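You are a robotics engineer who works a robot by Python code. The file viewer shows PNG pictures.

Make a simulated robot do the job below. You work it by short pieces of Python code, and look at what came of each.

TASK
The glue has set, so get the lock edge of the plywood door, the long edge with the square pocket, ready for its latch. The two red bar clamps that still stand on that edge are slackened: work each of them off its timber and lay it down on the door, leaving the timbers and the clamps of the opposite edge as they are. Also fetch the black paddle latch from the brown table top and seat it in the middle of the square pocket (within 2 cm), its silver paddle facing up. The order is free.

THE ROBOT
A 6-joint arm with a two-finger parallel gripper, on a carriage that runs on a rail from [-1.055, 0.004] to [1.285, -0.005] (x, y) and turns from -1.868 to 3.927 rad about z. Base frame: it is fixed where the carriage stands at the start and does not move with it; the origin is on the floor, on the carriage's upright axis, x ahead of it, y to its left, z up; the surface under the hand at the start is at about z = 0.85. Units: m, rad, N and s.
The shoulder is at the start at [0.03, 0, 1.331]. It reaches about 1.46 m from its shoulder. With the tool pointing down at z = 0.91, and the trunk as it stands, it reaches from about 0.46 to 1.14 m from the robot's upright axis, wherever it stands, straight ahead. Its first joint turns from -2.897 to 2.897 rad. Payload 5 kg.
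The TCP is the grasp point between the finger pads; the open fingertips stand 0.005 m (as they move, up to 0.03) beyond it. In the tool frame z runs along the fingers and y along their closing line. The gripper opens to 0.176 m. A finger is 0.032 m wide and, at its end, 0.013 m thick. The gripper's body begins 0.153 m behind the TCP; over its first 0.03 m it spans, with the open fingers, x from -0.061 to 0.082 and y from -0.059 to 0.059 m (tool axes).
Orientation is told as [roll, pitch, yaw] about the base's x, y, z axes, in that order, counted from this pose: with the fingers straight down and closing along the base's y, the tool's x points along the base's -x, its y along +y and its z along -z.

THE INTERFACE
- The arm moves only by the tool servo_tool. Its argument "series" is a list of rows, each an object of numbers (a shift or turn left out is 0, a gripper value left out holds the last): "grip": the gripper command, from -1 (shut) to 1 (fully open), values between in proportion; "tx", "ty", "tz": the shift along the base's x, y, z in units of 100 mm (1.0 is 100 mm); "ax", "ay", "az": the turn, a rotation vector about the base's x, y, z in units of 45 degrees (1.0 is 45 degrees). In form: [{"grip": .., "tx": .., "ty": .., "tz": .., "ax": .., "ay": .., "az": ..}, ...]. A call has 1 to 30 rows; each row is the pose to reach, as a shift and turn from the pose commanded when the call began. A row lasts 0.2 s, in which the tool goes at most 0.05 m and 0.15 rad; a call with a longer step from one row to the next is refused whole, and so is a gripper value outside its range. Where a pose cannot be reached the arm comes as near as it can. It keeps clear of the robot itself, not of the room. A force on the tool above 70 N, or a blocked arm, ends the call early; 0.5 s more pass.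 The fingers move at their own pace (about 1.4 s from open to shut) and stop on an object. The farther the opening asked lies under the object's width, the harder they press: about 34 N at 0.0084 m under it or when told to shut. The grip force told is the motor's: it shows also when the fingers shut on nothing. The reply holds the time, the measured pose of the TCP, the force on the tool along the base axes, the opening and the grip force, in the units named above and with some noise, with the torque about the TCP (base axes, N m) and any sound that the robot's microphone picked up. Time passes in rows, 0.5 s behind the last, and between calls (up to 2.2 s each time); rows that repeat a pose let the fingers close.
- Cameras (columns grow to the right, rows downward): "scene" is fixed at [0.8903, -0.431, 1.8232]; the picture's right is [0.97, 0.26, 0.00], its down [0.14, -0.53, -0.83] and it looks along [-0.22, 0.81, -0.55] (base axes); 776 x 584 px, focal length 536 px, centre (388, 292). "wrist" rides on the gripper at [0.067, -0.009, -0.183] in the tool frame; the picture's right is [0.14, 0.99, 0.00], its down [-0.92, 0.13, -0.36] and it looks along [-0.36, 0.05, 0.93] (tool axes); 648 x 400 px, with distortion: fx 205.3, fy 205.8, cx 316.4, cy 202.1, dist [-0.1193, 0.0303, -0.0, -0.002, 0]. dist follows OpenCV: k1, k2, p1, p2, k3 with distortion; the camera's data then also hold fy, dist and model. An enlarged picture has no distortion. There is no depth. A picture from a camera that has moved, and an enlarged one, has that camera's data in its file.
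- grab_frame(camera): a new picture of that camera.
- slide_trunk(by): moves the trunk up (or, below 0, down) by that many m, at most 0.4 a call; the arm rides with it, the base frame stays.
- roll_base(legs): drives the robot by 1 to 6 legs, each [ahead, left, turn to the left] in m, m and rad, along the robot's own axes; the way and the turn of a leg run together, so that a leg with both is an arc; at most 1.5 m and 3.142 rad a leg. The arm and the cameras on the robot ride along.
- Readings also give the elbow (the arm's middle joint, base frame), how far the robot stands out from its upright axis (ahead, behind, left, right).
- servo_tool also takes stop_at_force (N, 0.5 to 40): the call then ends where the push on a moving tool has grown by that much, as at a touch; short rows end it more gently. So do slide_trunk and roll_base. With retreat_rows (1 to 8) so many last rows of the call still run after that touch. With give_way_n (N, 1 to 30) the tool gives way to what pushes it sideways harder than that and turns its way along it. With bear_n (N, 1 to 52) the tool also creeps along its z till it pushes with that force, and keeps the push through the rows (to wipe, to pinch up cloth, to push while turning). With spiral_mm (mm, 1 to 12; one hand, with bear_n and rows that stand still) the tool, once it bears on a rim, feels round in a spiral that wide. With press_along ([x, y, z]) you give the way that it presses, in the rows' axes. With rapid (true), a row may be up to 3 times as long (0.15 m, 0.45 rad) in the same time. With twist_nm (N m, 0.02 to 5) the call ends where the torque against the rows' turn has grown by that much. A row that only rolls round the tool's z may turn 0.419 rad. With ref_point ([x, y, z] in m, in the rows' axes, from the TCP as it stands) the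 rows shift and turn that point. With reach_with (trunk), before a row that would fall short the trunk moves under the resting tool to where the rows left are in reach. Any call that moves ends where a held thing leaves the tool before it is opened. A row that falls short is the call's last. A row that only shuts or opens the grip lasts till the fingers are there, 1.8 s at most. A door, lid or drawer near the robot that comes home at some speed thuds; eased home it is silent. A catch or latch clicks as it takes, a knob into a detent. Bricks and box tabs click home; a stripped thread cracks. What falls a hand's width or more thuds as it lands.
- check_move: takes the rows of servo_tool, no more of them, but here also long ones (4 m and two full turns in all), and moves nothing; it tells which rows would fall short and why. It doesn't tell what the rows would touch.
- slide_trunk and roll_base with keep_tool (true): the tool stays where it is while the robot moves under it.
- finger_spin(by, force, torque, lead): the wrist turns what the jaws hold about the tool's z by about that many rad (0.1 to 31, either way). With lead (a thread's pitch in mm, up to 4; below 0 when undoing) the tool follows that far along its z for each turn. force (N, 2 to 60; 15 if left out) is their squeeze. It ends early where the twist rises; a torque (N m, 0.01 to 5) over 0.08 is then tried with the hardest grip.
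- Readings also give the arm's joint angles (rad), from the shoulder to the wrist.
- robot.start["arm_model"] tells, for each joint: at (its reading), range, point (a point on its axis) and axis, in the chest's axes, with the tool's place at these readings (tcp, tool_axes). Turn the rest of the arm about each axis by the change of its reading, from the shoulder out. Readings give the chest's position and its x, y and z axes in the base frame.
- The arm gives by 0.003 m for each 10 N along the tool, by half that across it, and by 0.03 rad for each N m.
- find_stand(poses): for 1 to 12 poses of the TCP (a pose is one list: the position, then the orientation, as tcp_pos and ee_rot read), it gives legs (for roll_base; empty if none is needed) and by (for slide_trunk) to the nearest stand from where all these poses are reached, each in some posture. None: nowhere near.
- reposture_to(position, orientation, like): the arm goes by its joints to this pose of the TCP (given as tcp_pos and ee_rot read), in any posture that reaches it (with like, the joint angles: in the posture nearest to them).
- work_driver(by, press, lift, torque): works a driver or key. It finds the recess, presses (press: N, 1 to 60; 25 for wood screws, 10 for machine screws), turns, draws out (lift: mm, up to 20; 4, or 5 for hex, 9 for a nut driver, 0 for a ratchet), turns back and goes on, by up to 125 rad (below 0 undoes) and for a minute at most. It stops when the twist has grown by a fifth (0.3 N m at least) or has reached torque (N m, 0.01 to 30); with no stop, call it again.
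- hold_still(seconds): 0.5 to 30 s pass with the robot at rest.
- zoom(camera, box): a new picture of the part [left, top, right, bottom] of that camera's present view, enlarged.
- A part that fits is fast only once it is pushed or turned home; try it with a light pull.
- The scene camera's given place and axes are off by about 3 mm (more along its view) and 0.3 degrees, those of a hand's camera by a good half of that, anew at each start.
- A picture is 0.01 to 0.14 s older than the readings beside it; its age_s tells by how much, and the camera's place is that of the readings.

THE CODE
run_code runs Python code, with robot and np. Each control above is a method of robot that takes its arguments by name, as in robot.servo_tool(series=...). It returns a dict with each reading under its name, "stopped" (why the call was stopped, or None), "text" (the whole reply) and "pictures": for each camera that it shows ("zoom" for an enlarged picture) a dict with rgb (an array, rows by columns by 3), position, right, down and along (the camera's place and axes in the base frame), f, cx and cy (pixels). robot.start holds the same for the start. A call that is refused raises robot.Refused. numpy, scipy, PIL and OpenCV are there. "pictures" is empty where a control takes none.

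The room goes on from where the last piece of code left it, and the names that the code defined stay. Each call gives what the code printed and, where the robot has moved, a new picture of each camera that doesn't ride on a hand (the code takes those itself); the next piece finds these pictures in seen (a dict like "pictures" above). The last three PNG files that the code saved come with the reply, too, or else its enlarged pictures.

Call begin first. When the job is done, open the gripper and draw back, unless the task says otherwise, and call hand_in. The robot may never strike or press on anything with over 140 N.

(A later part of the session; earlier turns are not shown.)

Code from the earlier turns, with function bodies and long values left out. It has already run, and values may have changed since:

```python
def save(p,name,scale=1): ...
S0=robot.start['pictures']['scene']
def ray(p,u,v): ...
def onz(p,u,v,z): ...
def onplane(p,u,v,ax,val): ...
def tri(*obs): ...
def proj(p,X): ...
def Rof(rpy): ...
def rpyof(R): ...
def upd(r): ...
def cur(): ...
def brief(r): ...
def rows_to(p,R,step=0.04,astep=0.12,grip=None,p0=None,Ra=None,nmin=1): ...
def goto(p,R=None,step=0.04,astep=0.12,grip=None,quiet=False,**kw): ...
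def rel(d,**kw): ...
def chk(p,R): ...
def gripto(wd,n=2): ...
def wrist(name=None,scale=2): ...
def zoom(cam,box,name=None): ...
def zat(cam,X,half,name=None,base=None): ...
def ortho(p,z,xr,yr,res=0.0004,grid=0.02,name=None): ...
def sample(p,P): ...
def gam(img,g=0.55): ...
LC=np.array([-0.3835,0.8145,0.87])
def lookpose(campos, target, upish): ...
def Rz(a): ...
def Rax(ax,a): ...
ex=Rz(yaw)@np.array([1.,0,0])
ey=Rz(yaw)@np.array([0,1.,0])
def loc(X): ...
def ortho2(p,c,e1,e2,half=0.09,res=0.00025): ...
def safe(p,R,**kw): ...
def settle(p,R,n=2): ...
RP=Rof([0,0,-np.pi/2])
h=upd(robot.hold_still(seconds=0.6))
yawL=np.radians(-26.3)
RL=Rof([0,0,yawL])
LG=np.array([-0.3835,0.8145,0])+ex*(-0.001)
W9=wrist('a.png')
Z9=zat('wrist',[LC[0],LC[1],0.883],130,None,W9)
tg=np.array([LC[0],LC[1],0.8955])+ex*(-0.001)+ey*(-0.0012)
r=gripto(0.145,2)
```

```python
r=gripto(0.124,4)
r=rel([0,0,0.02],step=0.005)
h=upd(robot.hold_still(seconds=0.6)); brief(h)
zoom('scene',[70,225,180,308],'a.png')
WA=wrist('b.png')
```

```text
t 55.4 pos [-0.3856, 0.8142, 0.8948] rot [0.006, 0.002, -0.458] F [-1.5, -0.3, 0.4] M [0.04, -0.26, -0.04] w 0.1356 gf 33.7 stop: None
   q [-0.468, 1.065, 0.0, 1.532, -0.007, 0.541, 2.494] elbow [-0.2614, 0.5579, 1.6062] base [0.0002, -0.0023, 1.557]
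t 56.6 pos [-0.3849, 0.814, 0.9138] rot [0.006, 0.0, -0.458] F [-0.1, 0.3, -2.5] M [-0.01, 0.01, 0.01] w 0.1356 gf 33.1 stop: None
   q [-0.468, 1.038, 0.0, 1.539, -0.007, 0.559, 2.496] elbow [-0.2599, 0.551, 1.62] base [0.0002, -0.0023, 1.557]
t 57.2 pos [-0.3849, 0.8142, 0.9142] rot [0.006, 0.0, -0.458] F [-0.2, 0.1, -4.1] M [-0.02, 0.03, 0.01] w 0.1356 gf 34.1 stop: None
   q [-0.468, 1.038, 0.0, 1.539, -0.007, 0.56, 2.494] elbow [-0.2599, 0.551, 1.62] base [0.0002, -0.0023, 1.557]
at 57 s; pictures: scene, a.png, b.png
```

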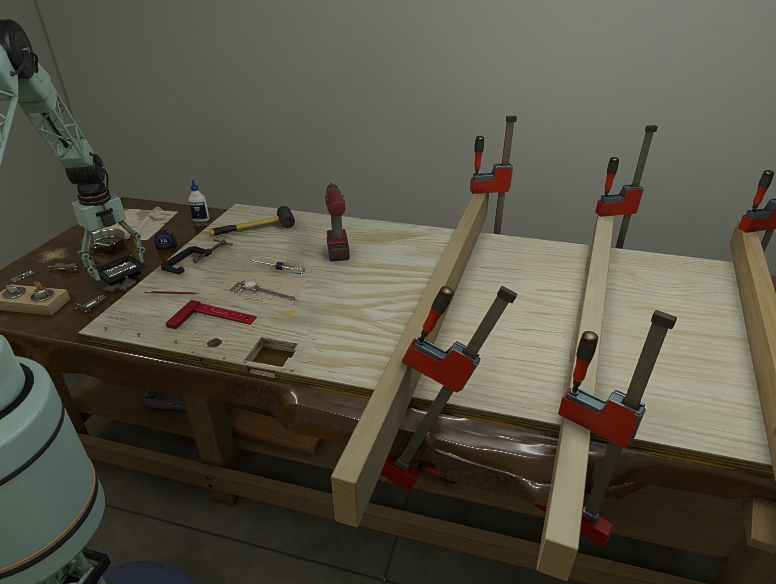

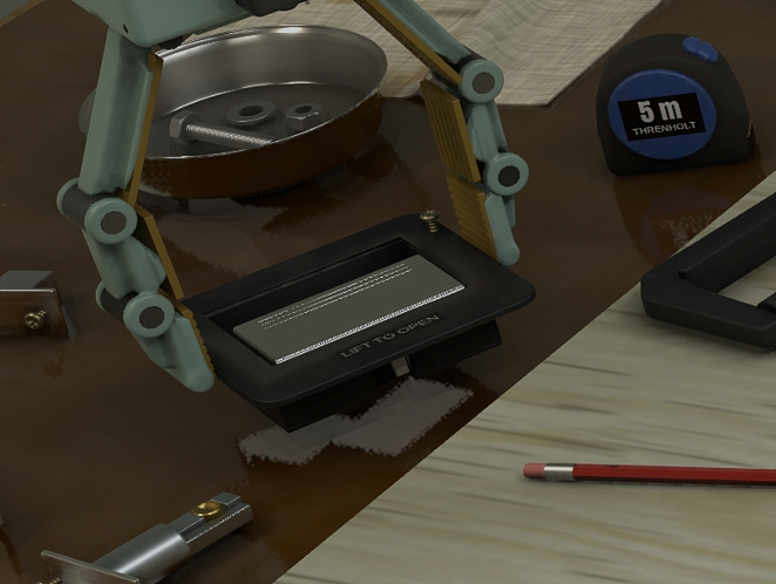

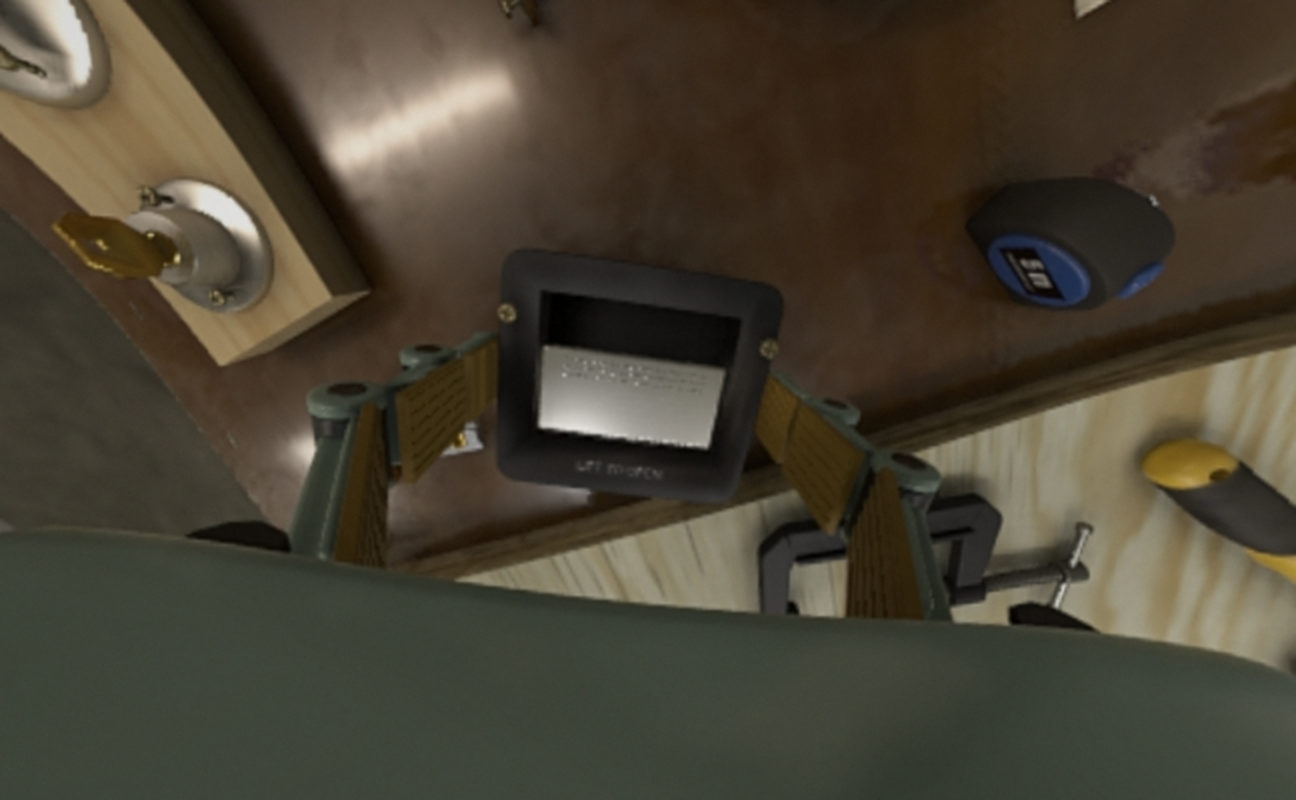

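```python
p0,_=cur()
safe([p0[0],p0[1],1.03],RL,step=0.02,quiet=True)
safe([-0.05,0.72,1.03],Rof([0,0,-1.0]),step=0.025,astep=0.06,quiet=True)
PK=np.array([0.2868,0.5653])
safe([PK[0],PK[1]-0.002,1.02],RP,step=0.025,astep=0.06,quiet=True)
safe([PK[0],PK[1]-0.002,0.945],RP,step=0.012)
zoom('scene',[215,300,325,383],'a.png')
WB=wrist('b.png')
pc,Rc=cur()
ZB=zat('wrist',[pc[0],pc[1],pc[2]-0.012],140,None,WB)
save(ortho2(ZB,[PK[0],PK[1],pc[2]-0.012],np.array([1.,0,0]),np.array([0,1.,0])),'c.png')
```

```text
t 67.2 pos [0.2866, 0.5612, 0.9454] rot [0.004, 0.004, -1.571] F [0.5, -0.3, -3.2] M [0.06, 0.0, 0.03] w 0.1356 gf 33.9 stop: None
   q [0.487, 0.82, 0.0, 2.211, 0.0, 0.103, 2.646] elbow [0.2406, 0.4765, 1.7415] base [0.0002, -0.0023, 1.557]
at 67 s; pictures: scene, a.png, b.png, c.png
```

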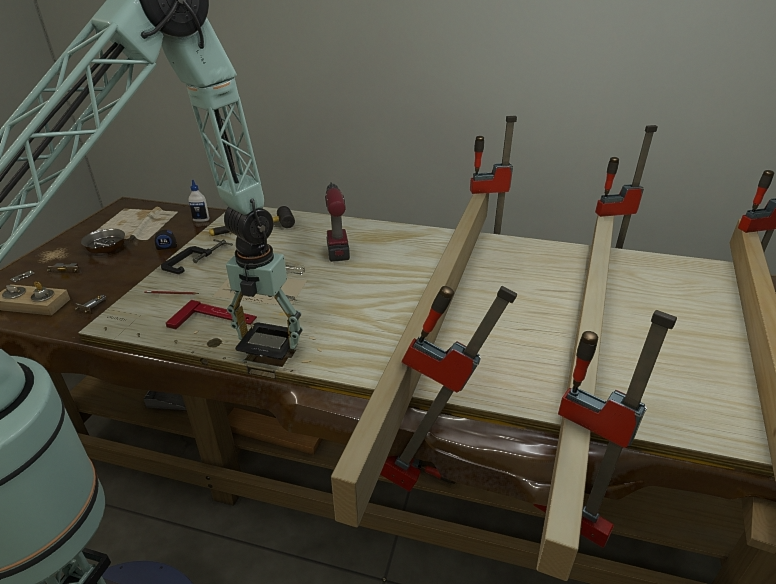

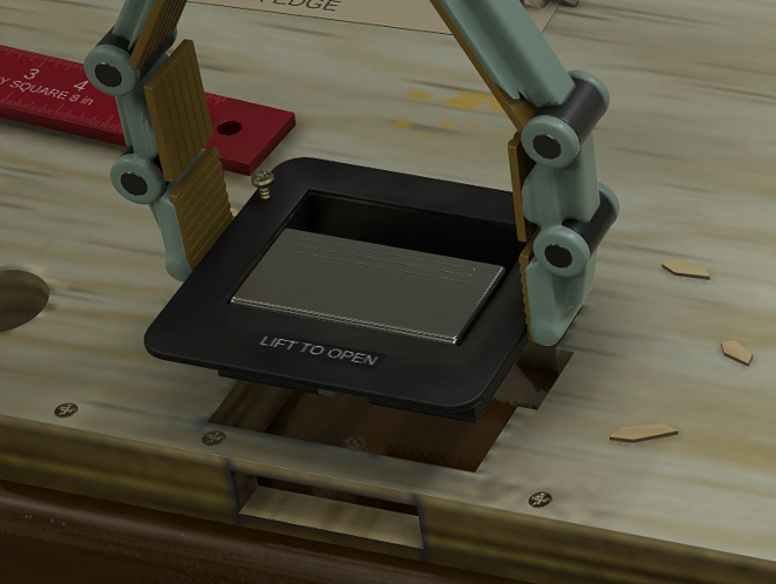

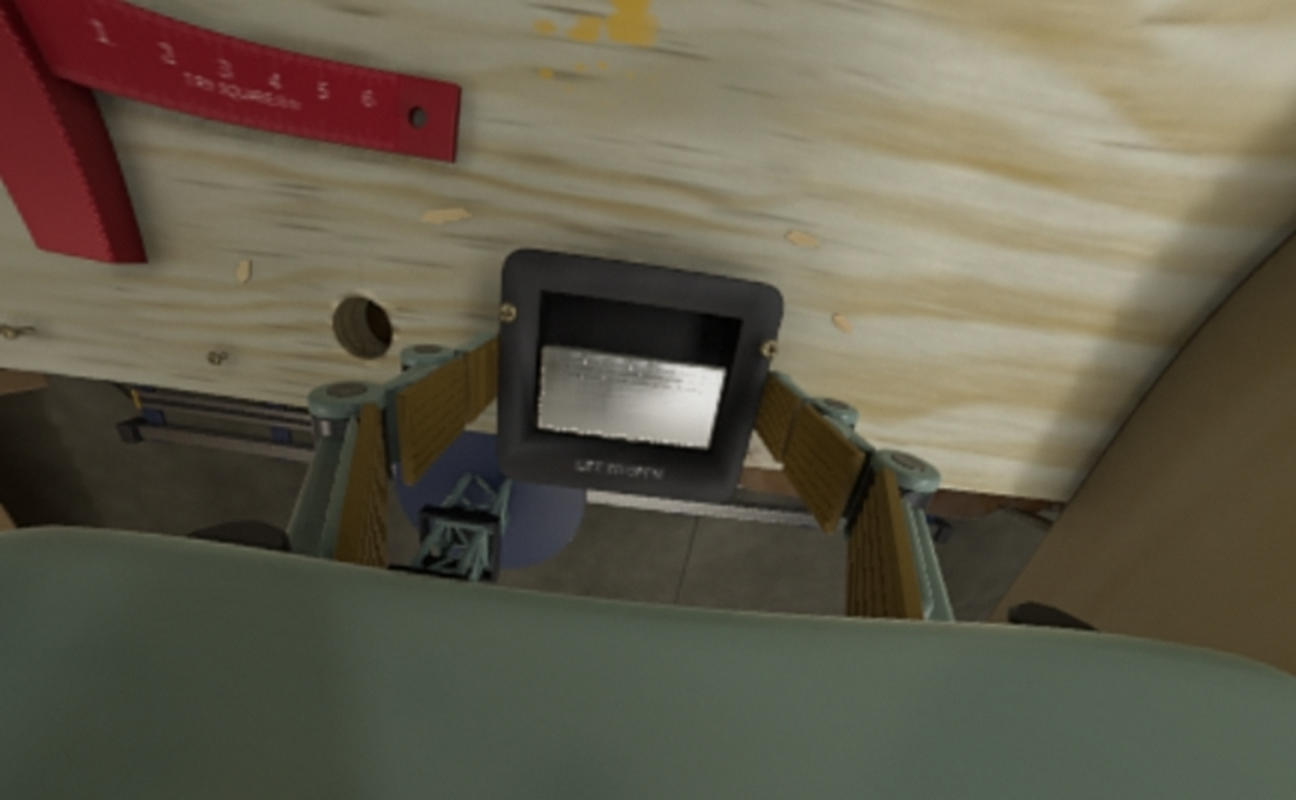

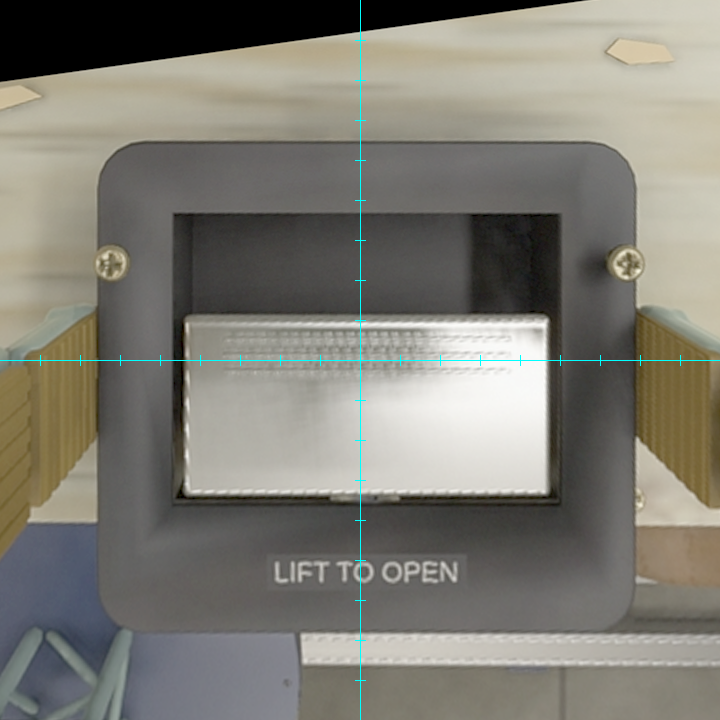

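```python
r=rel([-0.0015,0.003,-0.008],step=0.003)
r=rel([0,0,-0.04],step=0.003,stop_at_force=5)
h=upd(robot.hold_still(seconds=0.6)); brief(h)
zoom('scene',[215,300,325,383],'a.png')
WC=wrist('b.png')
```

```text
t 68.0 pos [0.2856, 0.5633, 0.9368] rot [0.002, 0.004, -1.571] F [0.3, -0.2, -3.6] M [-0.01, -0.01, 0.01] w 0.1356 gf 33.7 stop: None
   q [0.482, 0.834, 0.0, 2.206, 0.002, 0.096, 2.648] elbow [0.2392, 0.4789, 1.7332] base [0.0002, -0.0023, 1.557]
t 71.1 pos [0.2854, 0.5647, 0.9051] rot [0.004, 0.002, -1.571] F [-0.7, 0.5, -2.1] M [-0.18, -0.04, -0.02] w 0.1356 gf 33.5 stop: stopped in row 13: the force on the tool changed by as much as was asked; the commanded pose now lies on the row's line, as far along as the tool got
   q [0.482, 0.888, 0.0, 2.197, -0.019, 0.051, 2.67] elbow [0.2495, 0.4992, 1.7061] base [0.0002, -0.0023, 1.557]
t 71.7 pos [0.2854, 0.5648, 0.9051] rot [0.004, 0.002, -1.571] F [-1.0, -0.1, -1.8] M [-0.05, -0.12, -0.05] w 0.1356 gf 33.7 stop: None
   q [0.482, 0.888, 0.0, 2.197, -0.016, 0.052, 2.669] elbow [0.2495, 0.4992, 1.7061] base [0.0002, -0.0023, 1.557]
at 72 s; pictures: scene, a.png, b.png
```

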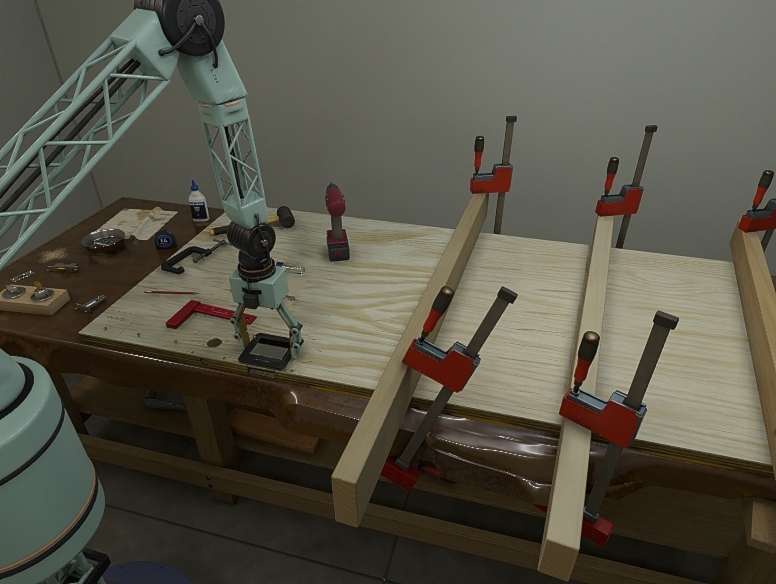

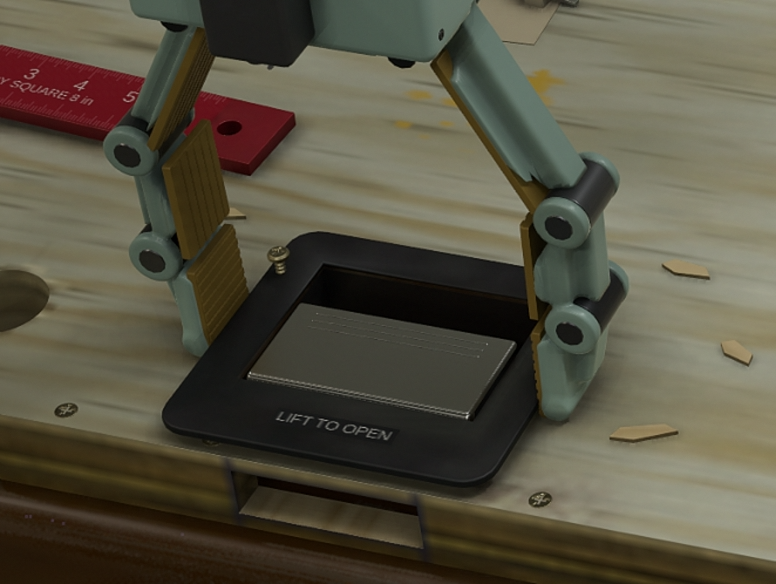

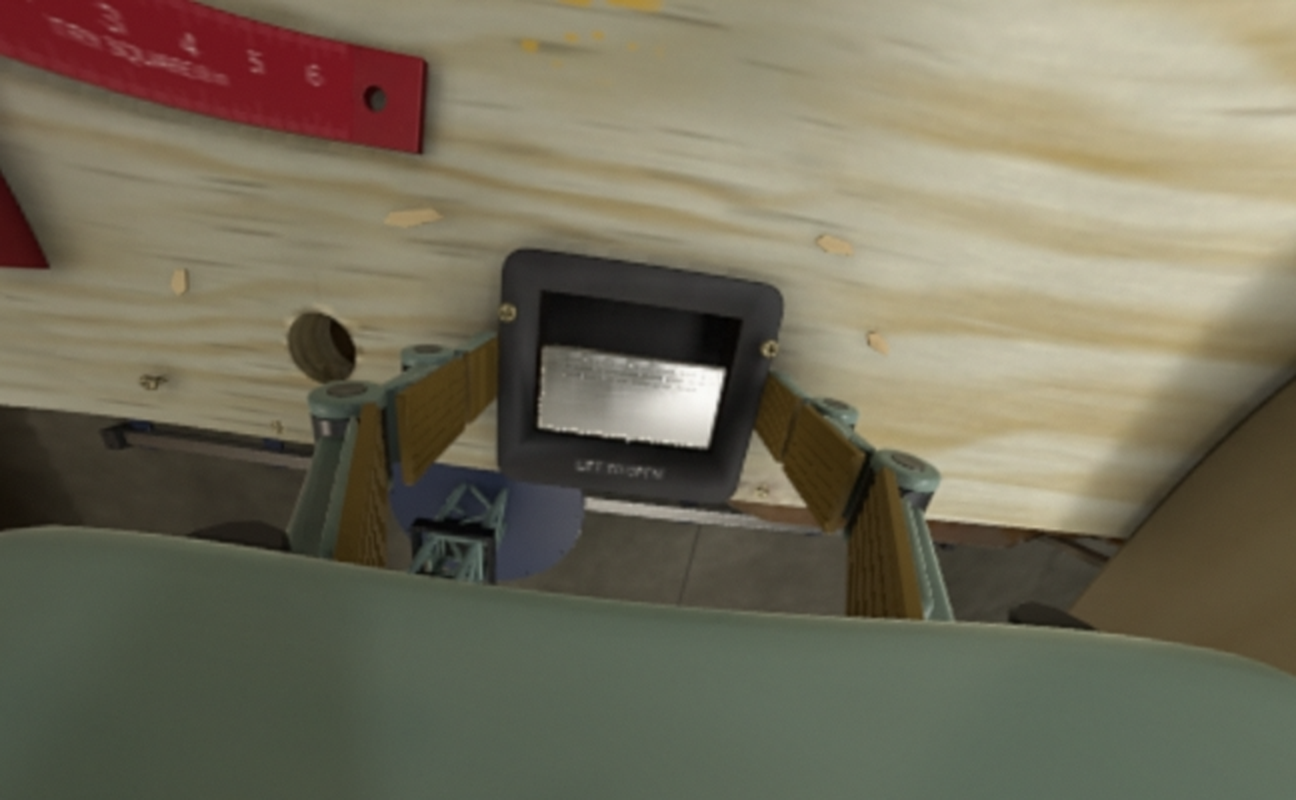

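```python
g=lambda w: float(2*w/0.176-1)
r=upd(robot.servo_tool(series=[{'grip':g(w)} for w in (0.130,0.134,0.138,0.142,0.15,0.156)])); print(r['text'])
r=rel([0,0,0.06],step=0.015)
zoom('scene',[215,310,325,393],'a.png')
WD=wrist()
ZD=zat('wrist',[PK[0],PK[1],0.888],120,None,WD)
save(ortho2(ZD,[PK[0],PK[1],0.888],np.array([1.,0,0]),np.array([0,1.,0])),'c.png')
```

```text
time: 73.9
tcp_pos: [0.2855, 0.565, 0.9052]
ee_rot: [0.004, 0.002, -1.571]
contact_force: [0.4, -0.3, -0.2]
mean force: [0.05, 0.1, -0.81]
moment: [-0.01, -0.03, -0.03]
width: 0.1557
gripper_force: 0.0
joint angles: [0.482, 0.888, 0.0, 2.196, -0.016, 0.052, 2.667]
elbow: [0.2495, 0.4992, 1.7061]
joints allow a turn about the tool's z of: [0.524, -5.934]
trunk travel left (down, up): [-0.298, 0.052]
robot x, y, heading: [0.0002, -0.0023, 1.557]
stands out: [0.656, 0.247, 1.286, 1.516]
chest position: [-0.0003, 0.0005, 1.3307]
chest axes: [[0.0091, 1.0, 0.0], [-1.0, 0.0091, 0.0], [0.0, 0.0, 1.0]]
t 75.2 pos [0.2854, 0.5646, 0.9652] rot [0.004, 0.004, -1.571] F [-0.1, 1.4, -0.4] M [-0.1, 0.04, 0.01] w 0.1557 gf 0.0 stop: None
   q [0.482, 0.787, 0.0, 2.211, -0.007, 0.136, 2.658] elbow [0.2337, 0.4636, 1.7552] base [0.0002, -0.0023, 1.557]
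at 75 s; pictures: scene, a.png, c.png
```

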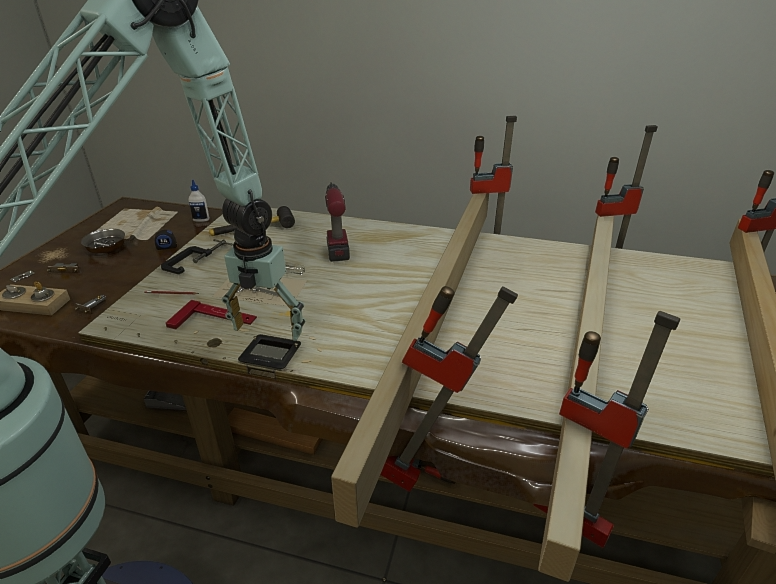

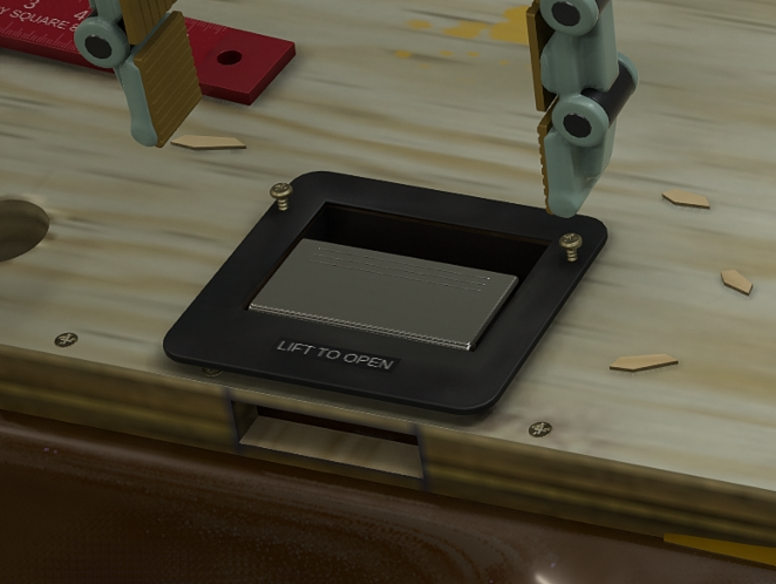

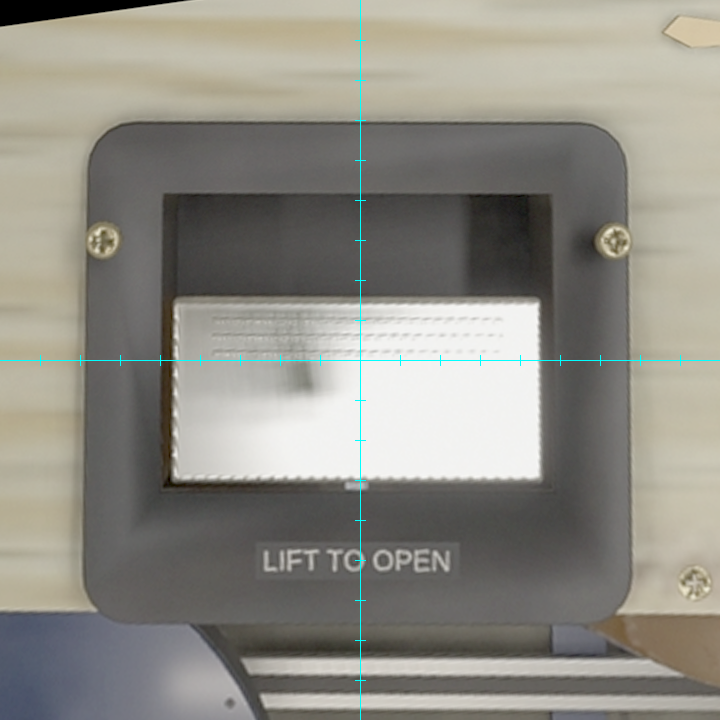

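```python
SN=robot.grab_frame(camera='scene')['pictures']['scene']
a=S0['rgb'].astype(float).mean(2); b=SN['rgb'].astype(float).mean(2)
save(np.stack([a,b,b],-1).clip(0,170).__mul__(1.5).astype(np.uint8)[90:,300:],'a.png',2)
ZS=zoom('scene',[232,325,307,381]); save(gam(ZS['rgb']),'b.png')
save(gam(ZD['rgb']),'c.png',1.6)
```

```text
at 75 s; pictures: a.png, b.png, c.png
```

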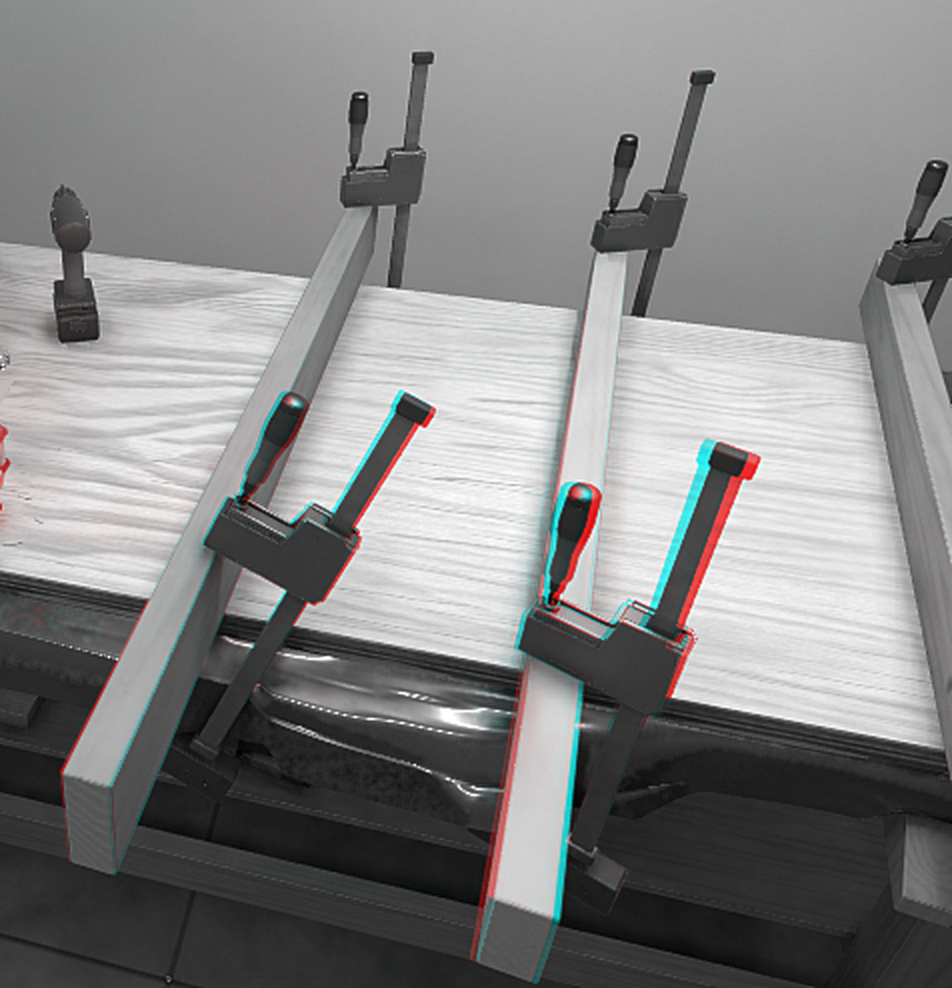

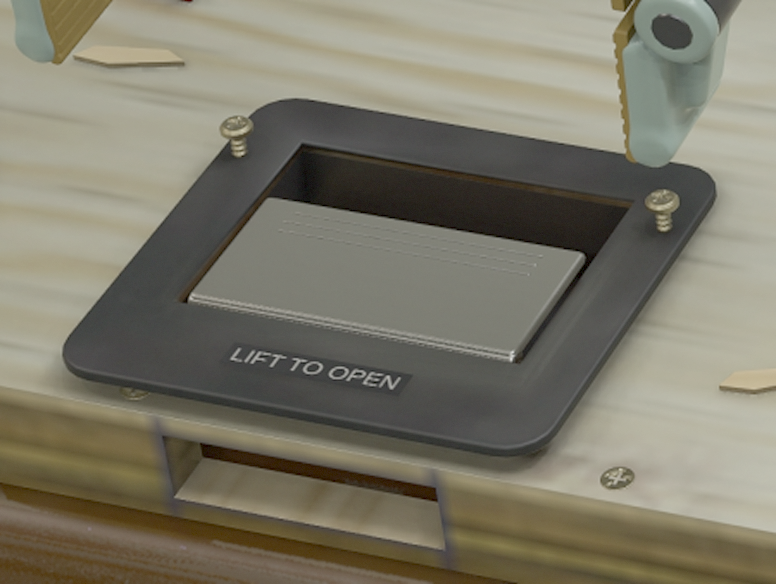

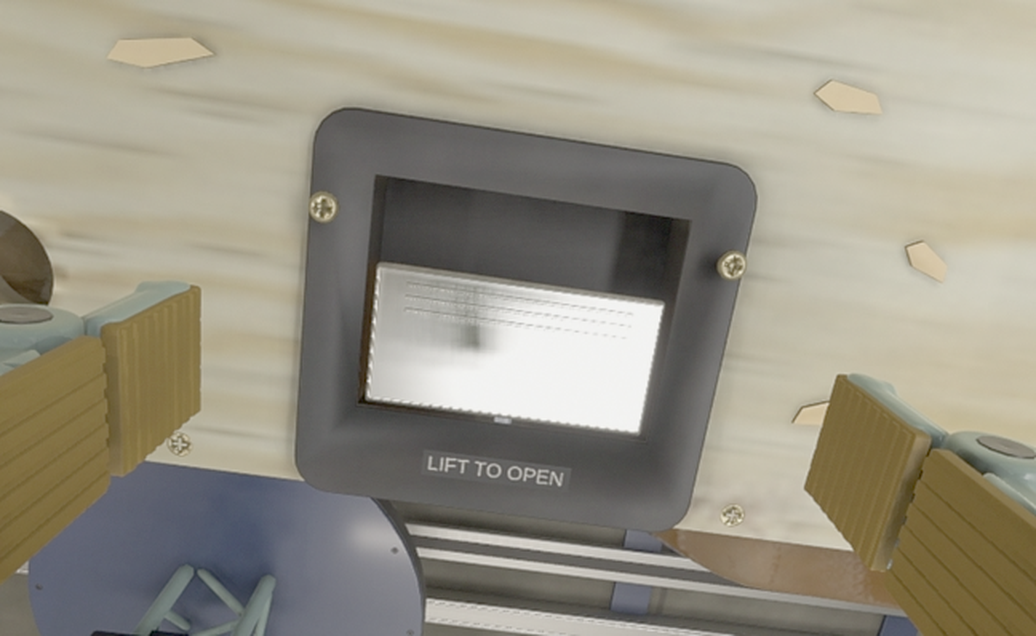

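```python
r=goto([0.2858,0.565,0.915],RP,step=0.02)
r=goto([0.2858,0.565,0.9066],RP,step=0.003,stop_at_force=4)
r=gripto(0.130,3)
r=rel([0,0.0045,0],step=0.001,stop_at_force=7)
r=upd(robot.servo_tool(series=[{'grip':g(w)} for w in (0.136,0.142,0.156)])); brief(r)
ZS=zoom('scene',[232,325,307,381]); save(gam(ZS['rgb']),'b.png')
WD=wrist()
ZD=zat('wrist',[PK[0],PK[1],0.888],140,None,WD)
save(ortho2(ZD,[PK[0],PK[1],0.888],np.array([1.,0,0]),np.array([0,1.,0])),'c.png')
```

```text
t 76.2 pos [0.2853, 0.5644, 0.9155] rot [-0.001, -0.003, -1.572] F [-0.9, 0.1, 0.1] M [0.0, 0.02, 0.03] w 0.1557 gf 0.0 stop: None
   q [0.482, 0.871, 0.0, 2.196, -0.007, 0.077, 2.658] elbow [0.2481, 0.4925, 1.7115] base [0.0002, -0.0023, 1.557]
t 77.3 pos [0.2865, 0.5648, 0.9073] rot [0.001, -0.001, -1.572] F [0.1, 0.5, -0.5] M [0.06, -0.03, -0.01] w 0.1557 gf 0.0 stop: None
   q [0.482, 0.887, 0.0, 2.192, -0.009, 0.063, 2.66] elbow [0.249, 0.4994, 1.7073] base [0.0002, -0.0023, 1.557]
t 78.4 pos [0.2866, 0.565, 0.907] rot [-0.001, -0.001, -1.572] F [0.6, -1.3, -0.1] M [0.34, -0.44, -0.1] w 0.1357 gf 20.3 stop: None
   q [0.482, 0.887, 0.0, 2.19, -0.009, 0.065, 2.66] elbow [0.2497, 0.4978, 1.7085] base [0.0002, -0.0023, 1.557]
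t 79.8 pos [0.2862, 0.5698, 0.9065] rot [0.002, 0.006, -1.57] F [-0.7, -0.1, -0.1] M [0.31, -0.15, 0.11] w 0.1357 gf 20.1 stop: None
   q [0.478, 0.888, 0.0, 2.185, 0.019, 0.063, 2.635] elbow [0.2496, 0.5017, 1.705] base [0.0002, -0.0023, 1.557]
t 81.2 pos [0.2859, 0.5704, 0.9069] rot [0.001, 0.008, -1.576] F [0.7, 0.4, -0.2] M [0.0, -0.01, 0.02] w 0.1554 gf 0.2 stop: None
   q [0.478, 0.887, 0.0, 2.187, 0.016, 0.061, 2.641] elbow [0.2498, 0.5015, 1.707] base [0.0002, -0.0023, 1.557]
at 81 s; pictures: scene, b.png, c.png
```

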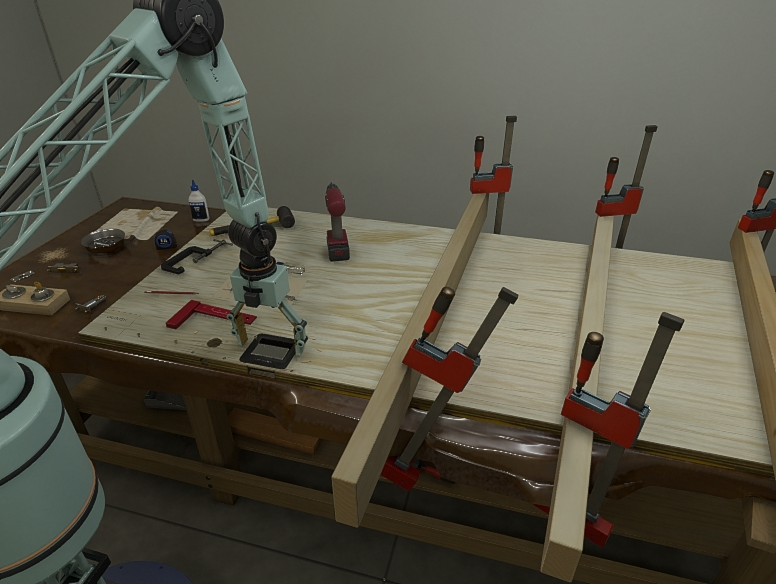

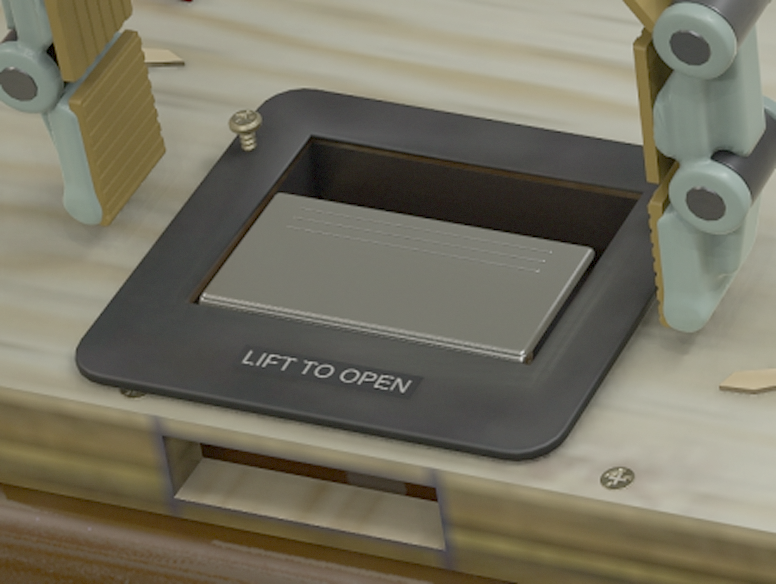

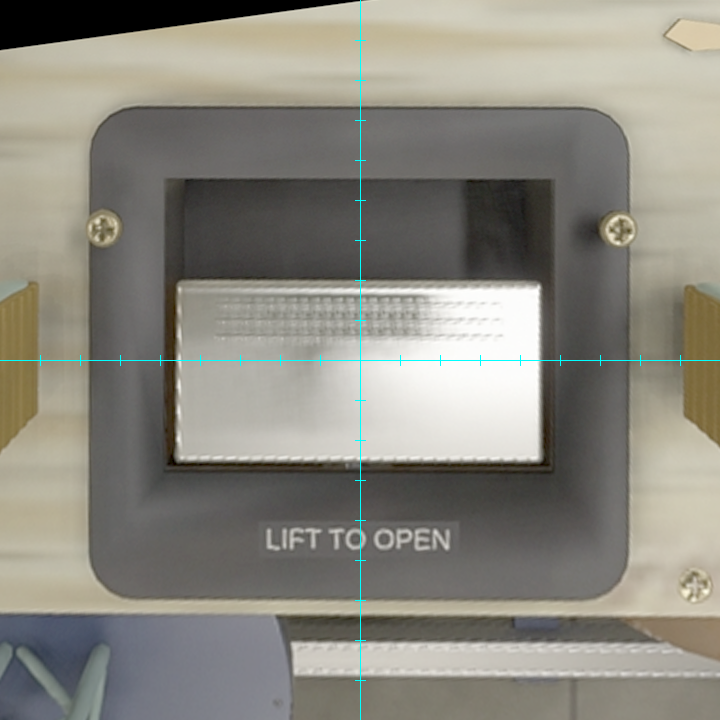

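```python
C2=zoom('scene',[480,290,740,584],'a.png')
C2b=zoom('scene',[520,440,680,584]); save(gam(C2b['rgb']),'b.png')
C2c=zoom('scene',[540,300,720,460]); save(gam(C2c['rgb']),'c.png')
for z in (0.974,):
    print('t1 end',onz(S0,332,476,z).round(3),onz(S0,355,483,z).round(3),'t2 end',onz(S0,545,537,z).round(3),onz(S0,576,548,z).round(3))
    print('t1 far',onz(S0,471,195,z).round(3),'t2 far',onz(S0,598,216,z).round(3))
    print('jaw1',onz(S0,401,360,z).round(3),'jaw2',onz(S0,558,413,z).round(3))
print('t2 end bottom',onz(S0,536,568,0.885).round(3),'t1',onz(S0,334,520,0.885).round(3))
```

```text
t1 end [0.617 0.174 0.974] [0.664 0.17  0.974] t2 end [1.01  0.151 0.974] [1.06  0.144 0.974]
t1 far [0.691 1.575 0.974] t2 far [1.167 1.503 0.974]
jaw1 [0.663 0.533 0.974] jaw2 [1.03  0.452 0.974]
t2 end bottom [1.008 0.147 0.885] t1 [0.627 0.142 0.885]
at 81 s; pictures: a.png, b.png, c.png
```

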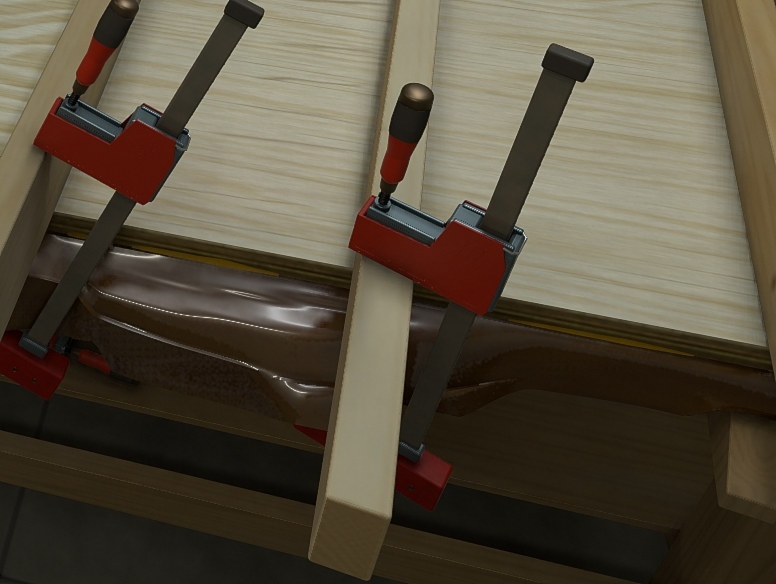

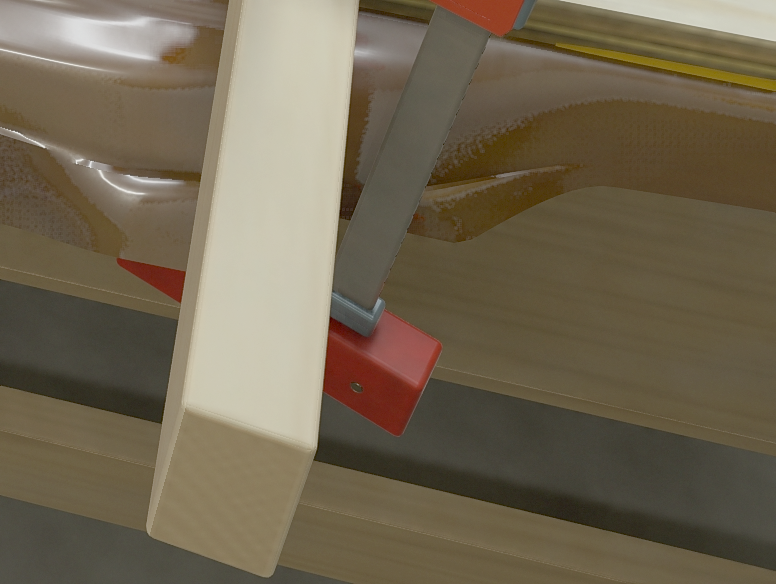

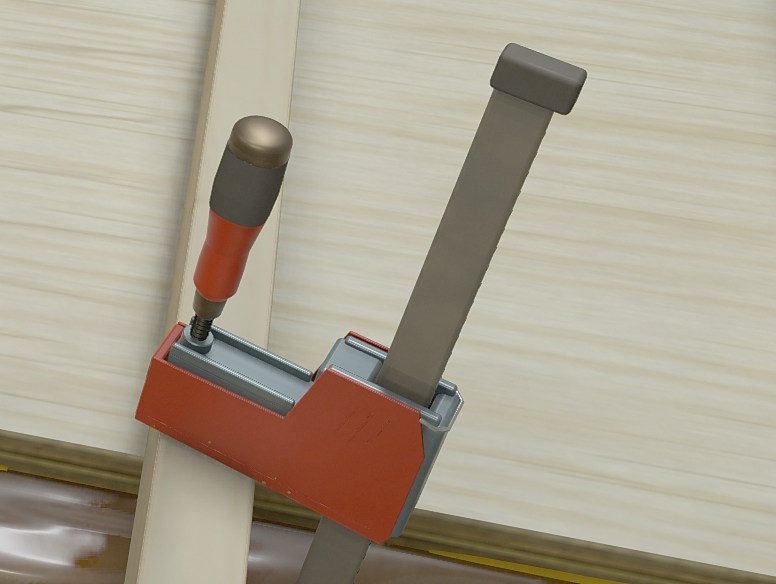

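```python
for n,(u,v) in dict(top2=(671,321),bot2=(592,515),lowtip2=(544,504),low2=(603,547),head2=(640,415),top1=(508,295),bot1=(402,466),low1=(411,490),head1=(470,358),handle1=(445,290)).items():
    print(n,[onplane(S0,u,v,1,y).round(3) for y in (0.40,0.45)])
rel([0,0,0.06],step=0.03)
safe([0.3,0.55,1.30],RP,quiet=True,step=0.048,grip=1)
def RX(deg,yawd=0): return Rz(np.radians(yawd))@Rax([1,0,0],np.radians(deg))@RP
for p,R in (([0.6,0.35,1.38],RX(20)),([0.9,0.32,1.36],RX(40))):
    chk(p,R)
print(robot.find_stand(poses=[[1.12,0.43,1.0,*rpyof(RX(90))],[1.2,0.35,1.0,*rpyof(RX(90))],[1.15,0.35,1.3,*rpyof(RX(90))],[0.9,0.85,0.92,*rpyof(RX(0))]])['text'])
```

```text
top2 [array([1.163, 0.4  , 1.282]), array([1.18, 0.45, 1.25])]
bot2 [array([1.146, 0.4  , 0.732]), array([1.161, 0.45 , 0.666])]
lowtip2 [array([1.04 , 0.4  , 0.733]), array([1.049, 0.45 , 0.668])]
low2 [array([1.192, 0.4  , 0.625]), array([1.21 , 0.45 , 0.553])]
head2 [array([1.168, 0.4  , 1.059]), array([1.185, 0.45 , 1.013])]
top1 [array([0.89 , 0.4  , 1.288]), array([0.89 , 0.45 , 1.256])]
bot1 [array([0.701, 0.4  , 0.757]), array([0.69 , 0.45 , 0.693])]
low1 [array([0.726, 0.4  , 0.673]), array([0.716, 0.45 , 0.604])]
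head1 [array([0.835, 0.4  , 1.128]), array([0.832, 0.45 , 1.086])]
handle1 [array([0.776, 0.4  , 1.279]), array([0.769, 0.45 , 1.246])]
t 82.8 pos [0.2863, 0.571, 0.9658] rot [-0.003, 0.002, -1.574] F [-0.2, 1.2, 0.0] M [-0.04, 0.0, 0.03] w 0.1554 gf 0.1 stop: None
   q [0.478, 0.789, 0.0, 2.196, 0.012, 0.157, 2.644] elbow [0.2322, 0.4635, 1.7566] base [0.0002, -0.0023, 1.557]
every row is in reach
every row is in reach
solution.py:74: UserWarning: Gimbal lock detected. Setting third angle to zero since it is not possible to uniquely determine all angles.
legs: [[0.0029, -0.5196, 0.0]]
by: 0.0
at 85 s; pictures: scene
```

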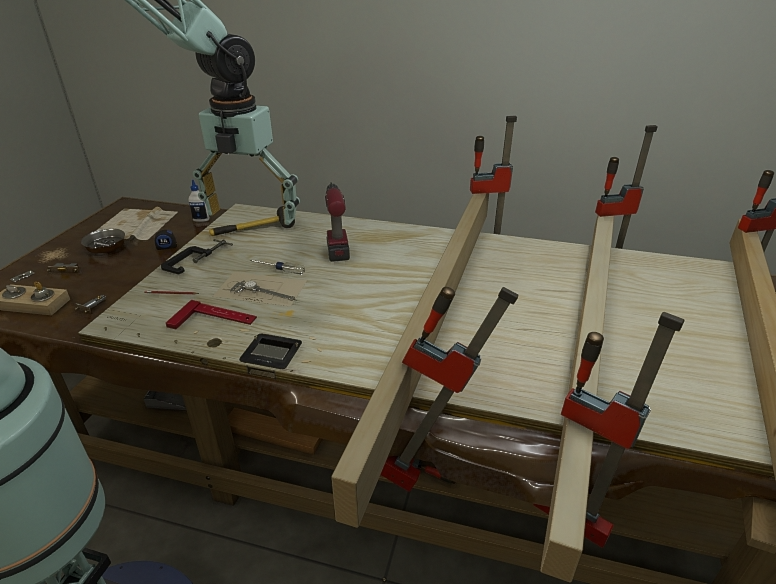

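```python
for u,v in ((103,500),(85,450),(50,380),(95,545)):
    o,d=ray(S0,u,v); t=-(o[:2]@d[:2])/(d[:2]@d[:2]); X=o+t*d; print('body radius',np.linalg.norm(X[:2]).round(3),'at z',X[2].round(3))
safe([0.55,0.42,1.40],RX(20),quiet=True,step=0.048,astep=0.14)
V1=wrist('a.png'); SV1=robot.grab_frame(camera='scene')['pictures']['scene']
V1z=zat('wrist',[0.78,0.43,1.02],130,None,V1)
safe([0.95,0.30,1.40],RX(35),step=0.048,astep=0.14)
V2=wrist('b.png')
V2z=zat('wrist',[1.12,0.43,1.02],130,None,V2); V2y=zat('wrist',[0.78,0.43,1.02],130,None,V2)
```

```text
body radius 0.146 at z 0.777
body radius 0.155 at z 0.938
body radius 0.151 at z 1.135
body radius 0.095 at z 0.651
t 89.6 pos [0.9511, 0.2978, 1.4025] rot [0.006, 0.601, -1.573] F [0.8, -0.3, 0.5] M [0.0, 0.0, -0.02] w 0.1757 gf 0.1 stop: None
   q [1.478, 0.775, 0.0, 1.077, 0.628, 1.285, 1.478] elbow [0.4834, 0.0707, 1.7652] base [0.0002, -0.0023, 1.557]
at 90 s; pictures: scene, a.png, b.png
```

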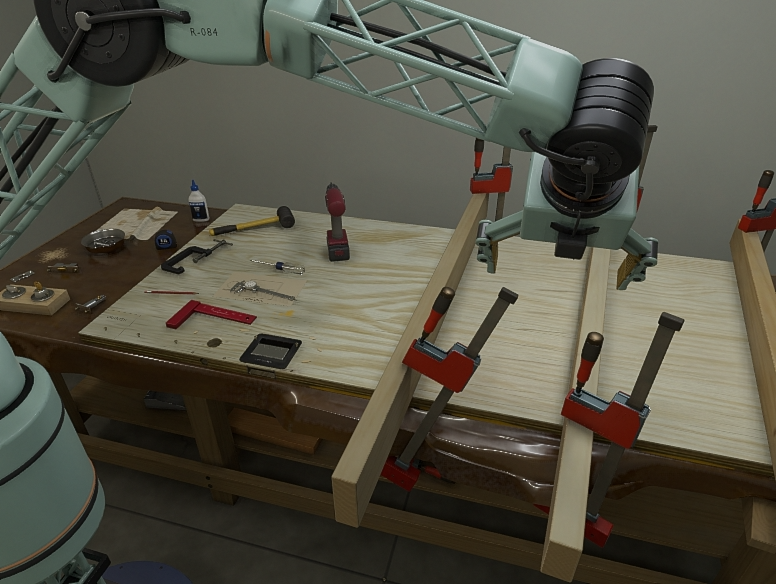

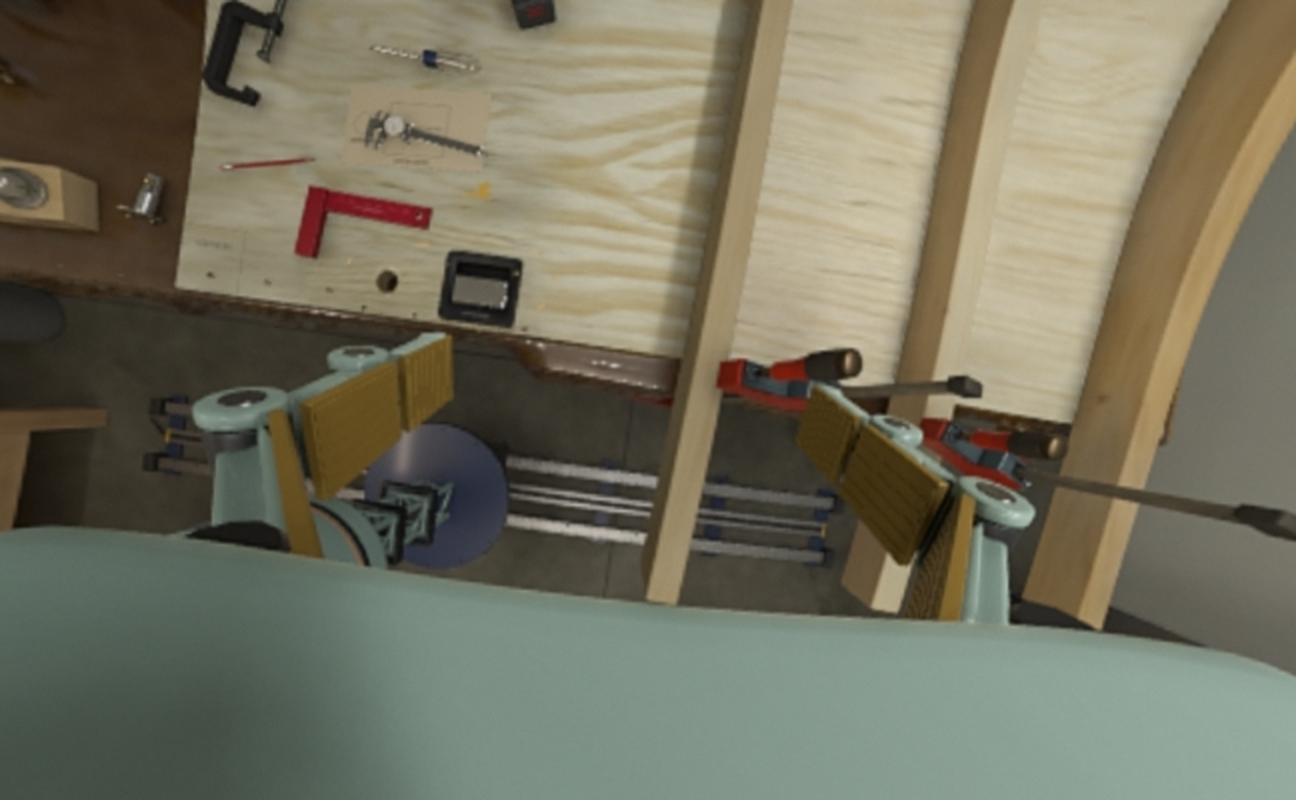

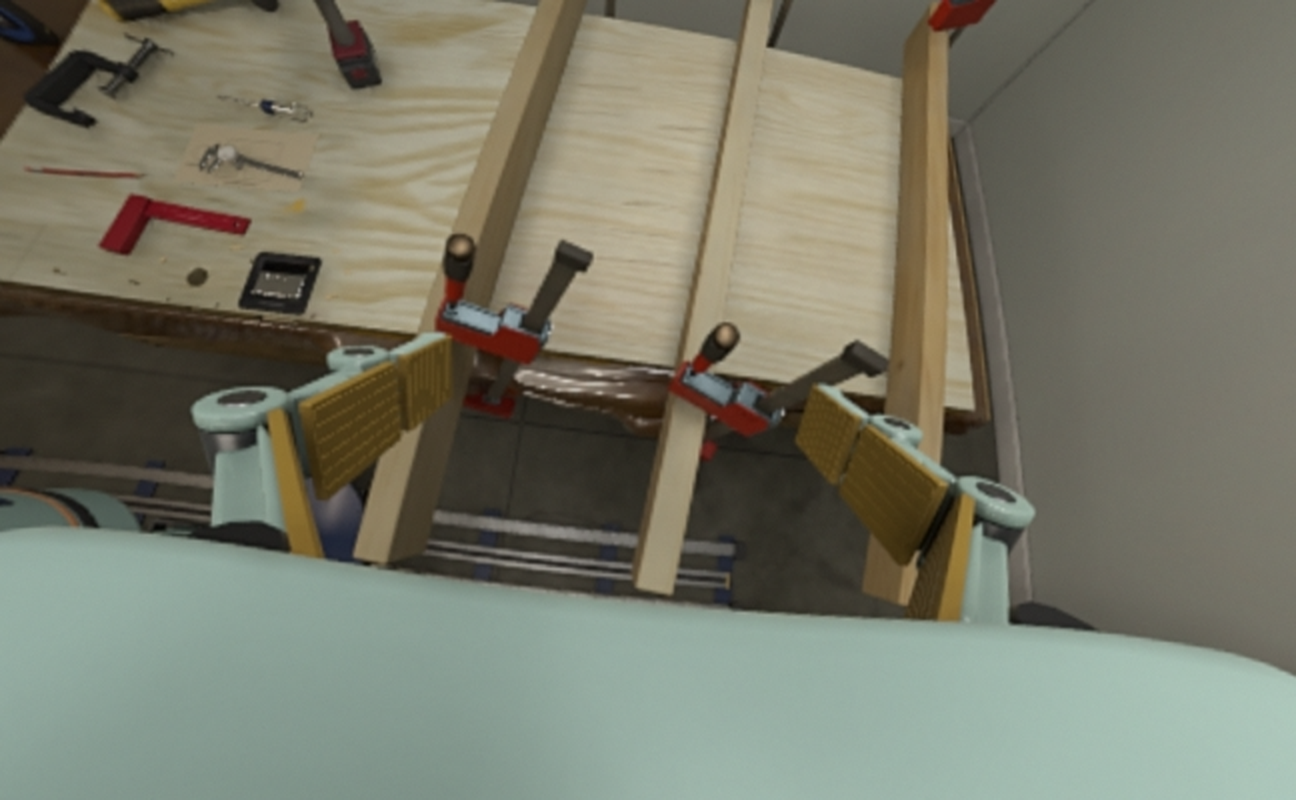

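```python
V2z=zoom('wrist',[315,150,455,236],'a.png'); save(gam(V2z['rgb'],0.7),'a.png',1.6)
V2y=zoom('wrist',[170,110,340,215]); save(gam(V2y['rgb'],0.7),'b.png',1.6)
save(gam(V1z['rgb'],0.7),'c.png',1.6)
```

```text
at 90 s; pictures: a.png, b.png, c.png
```

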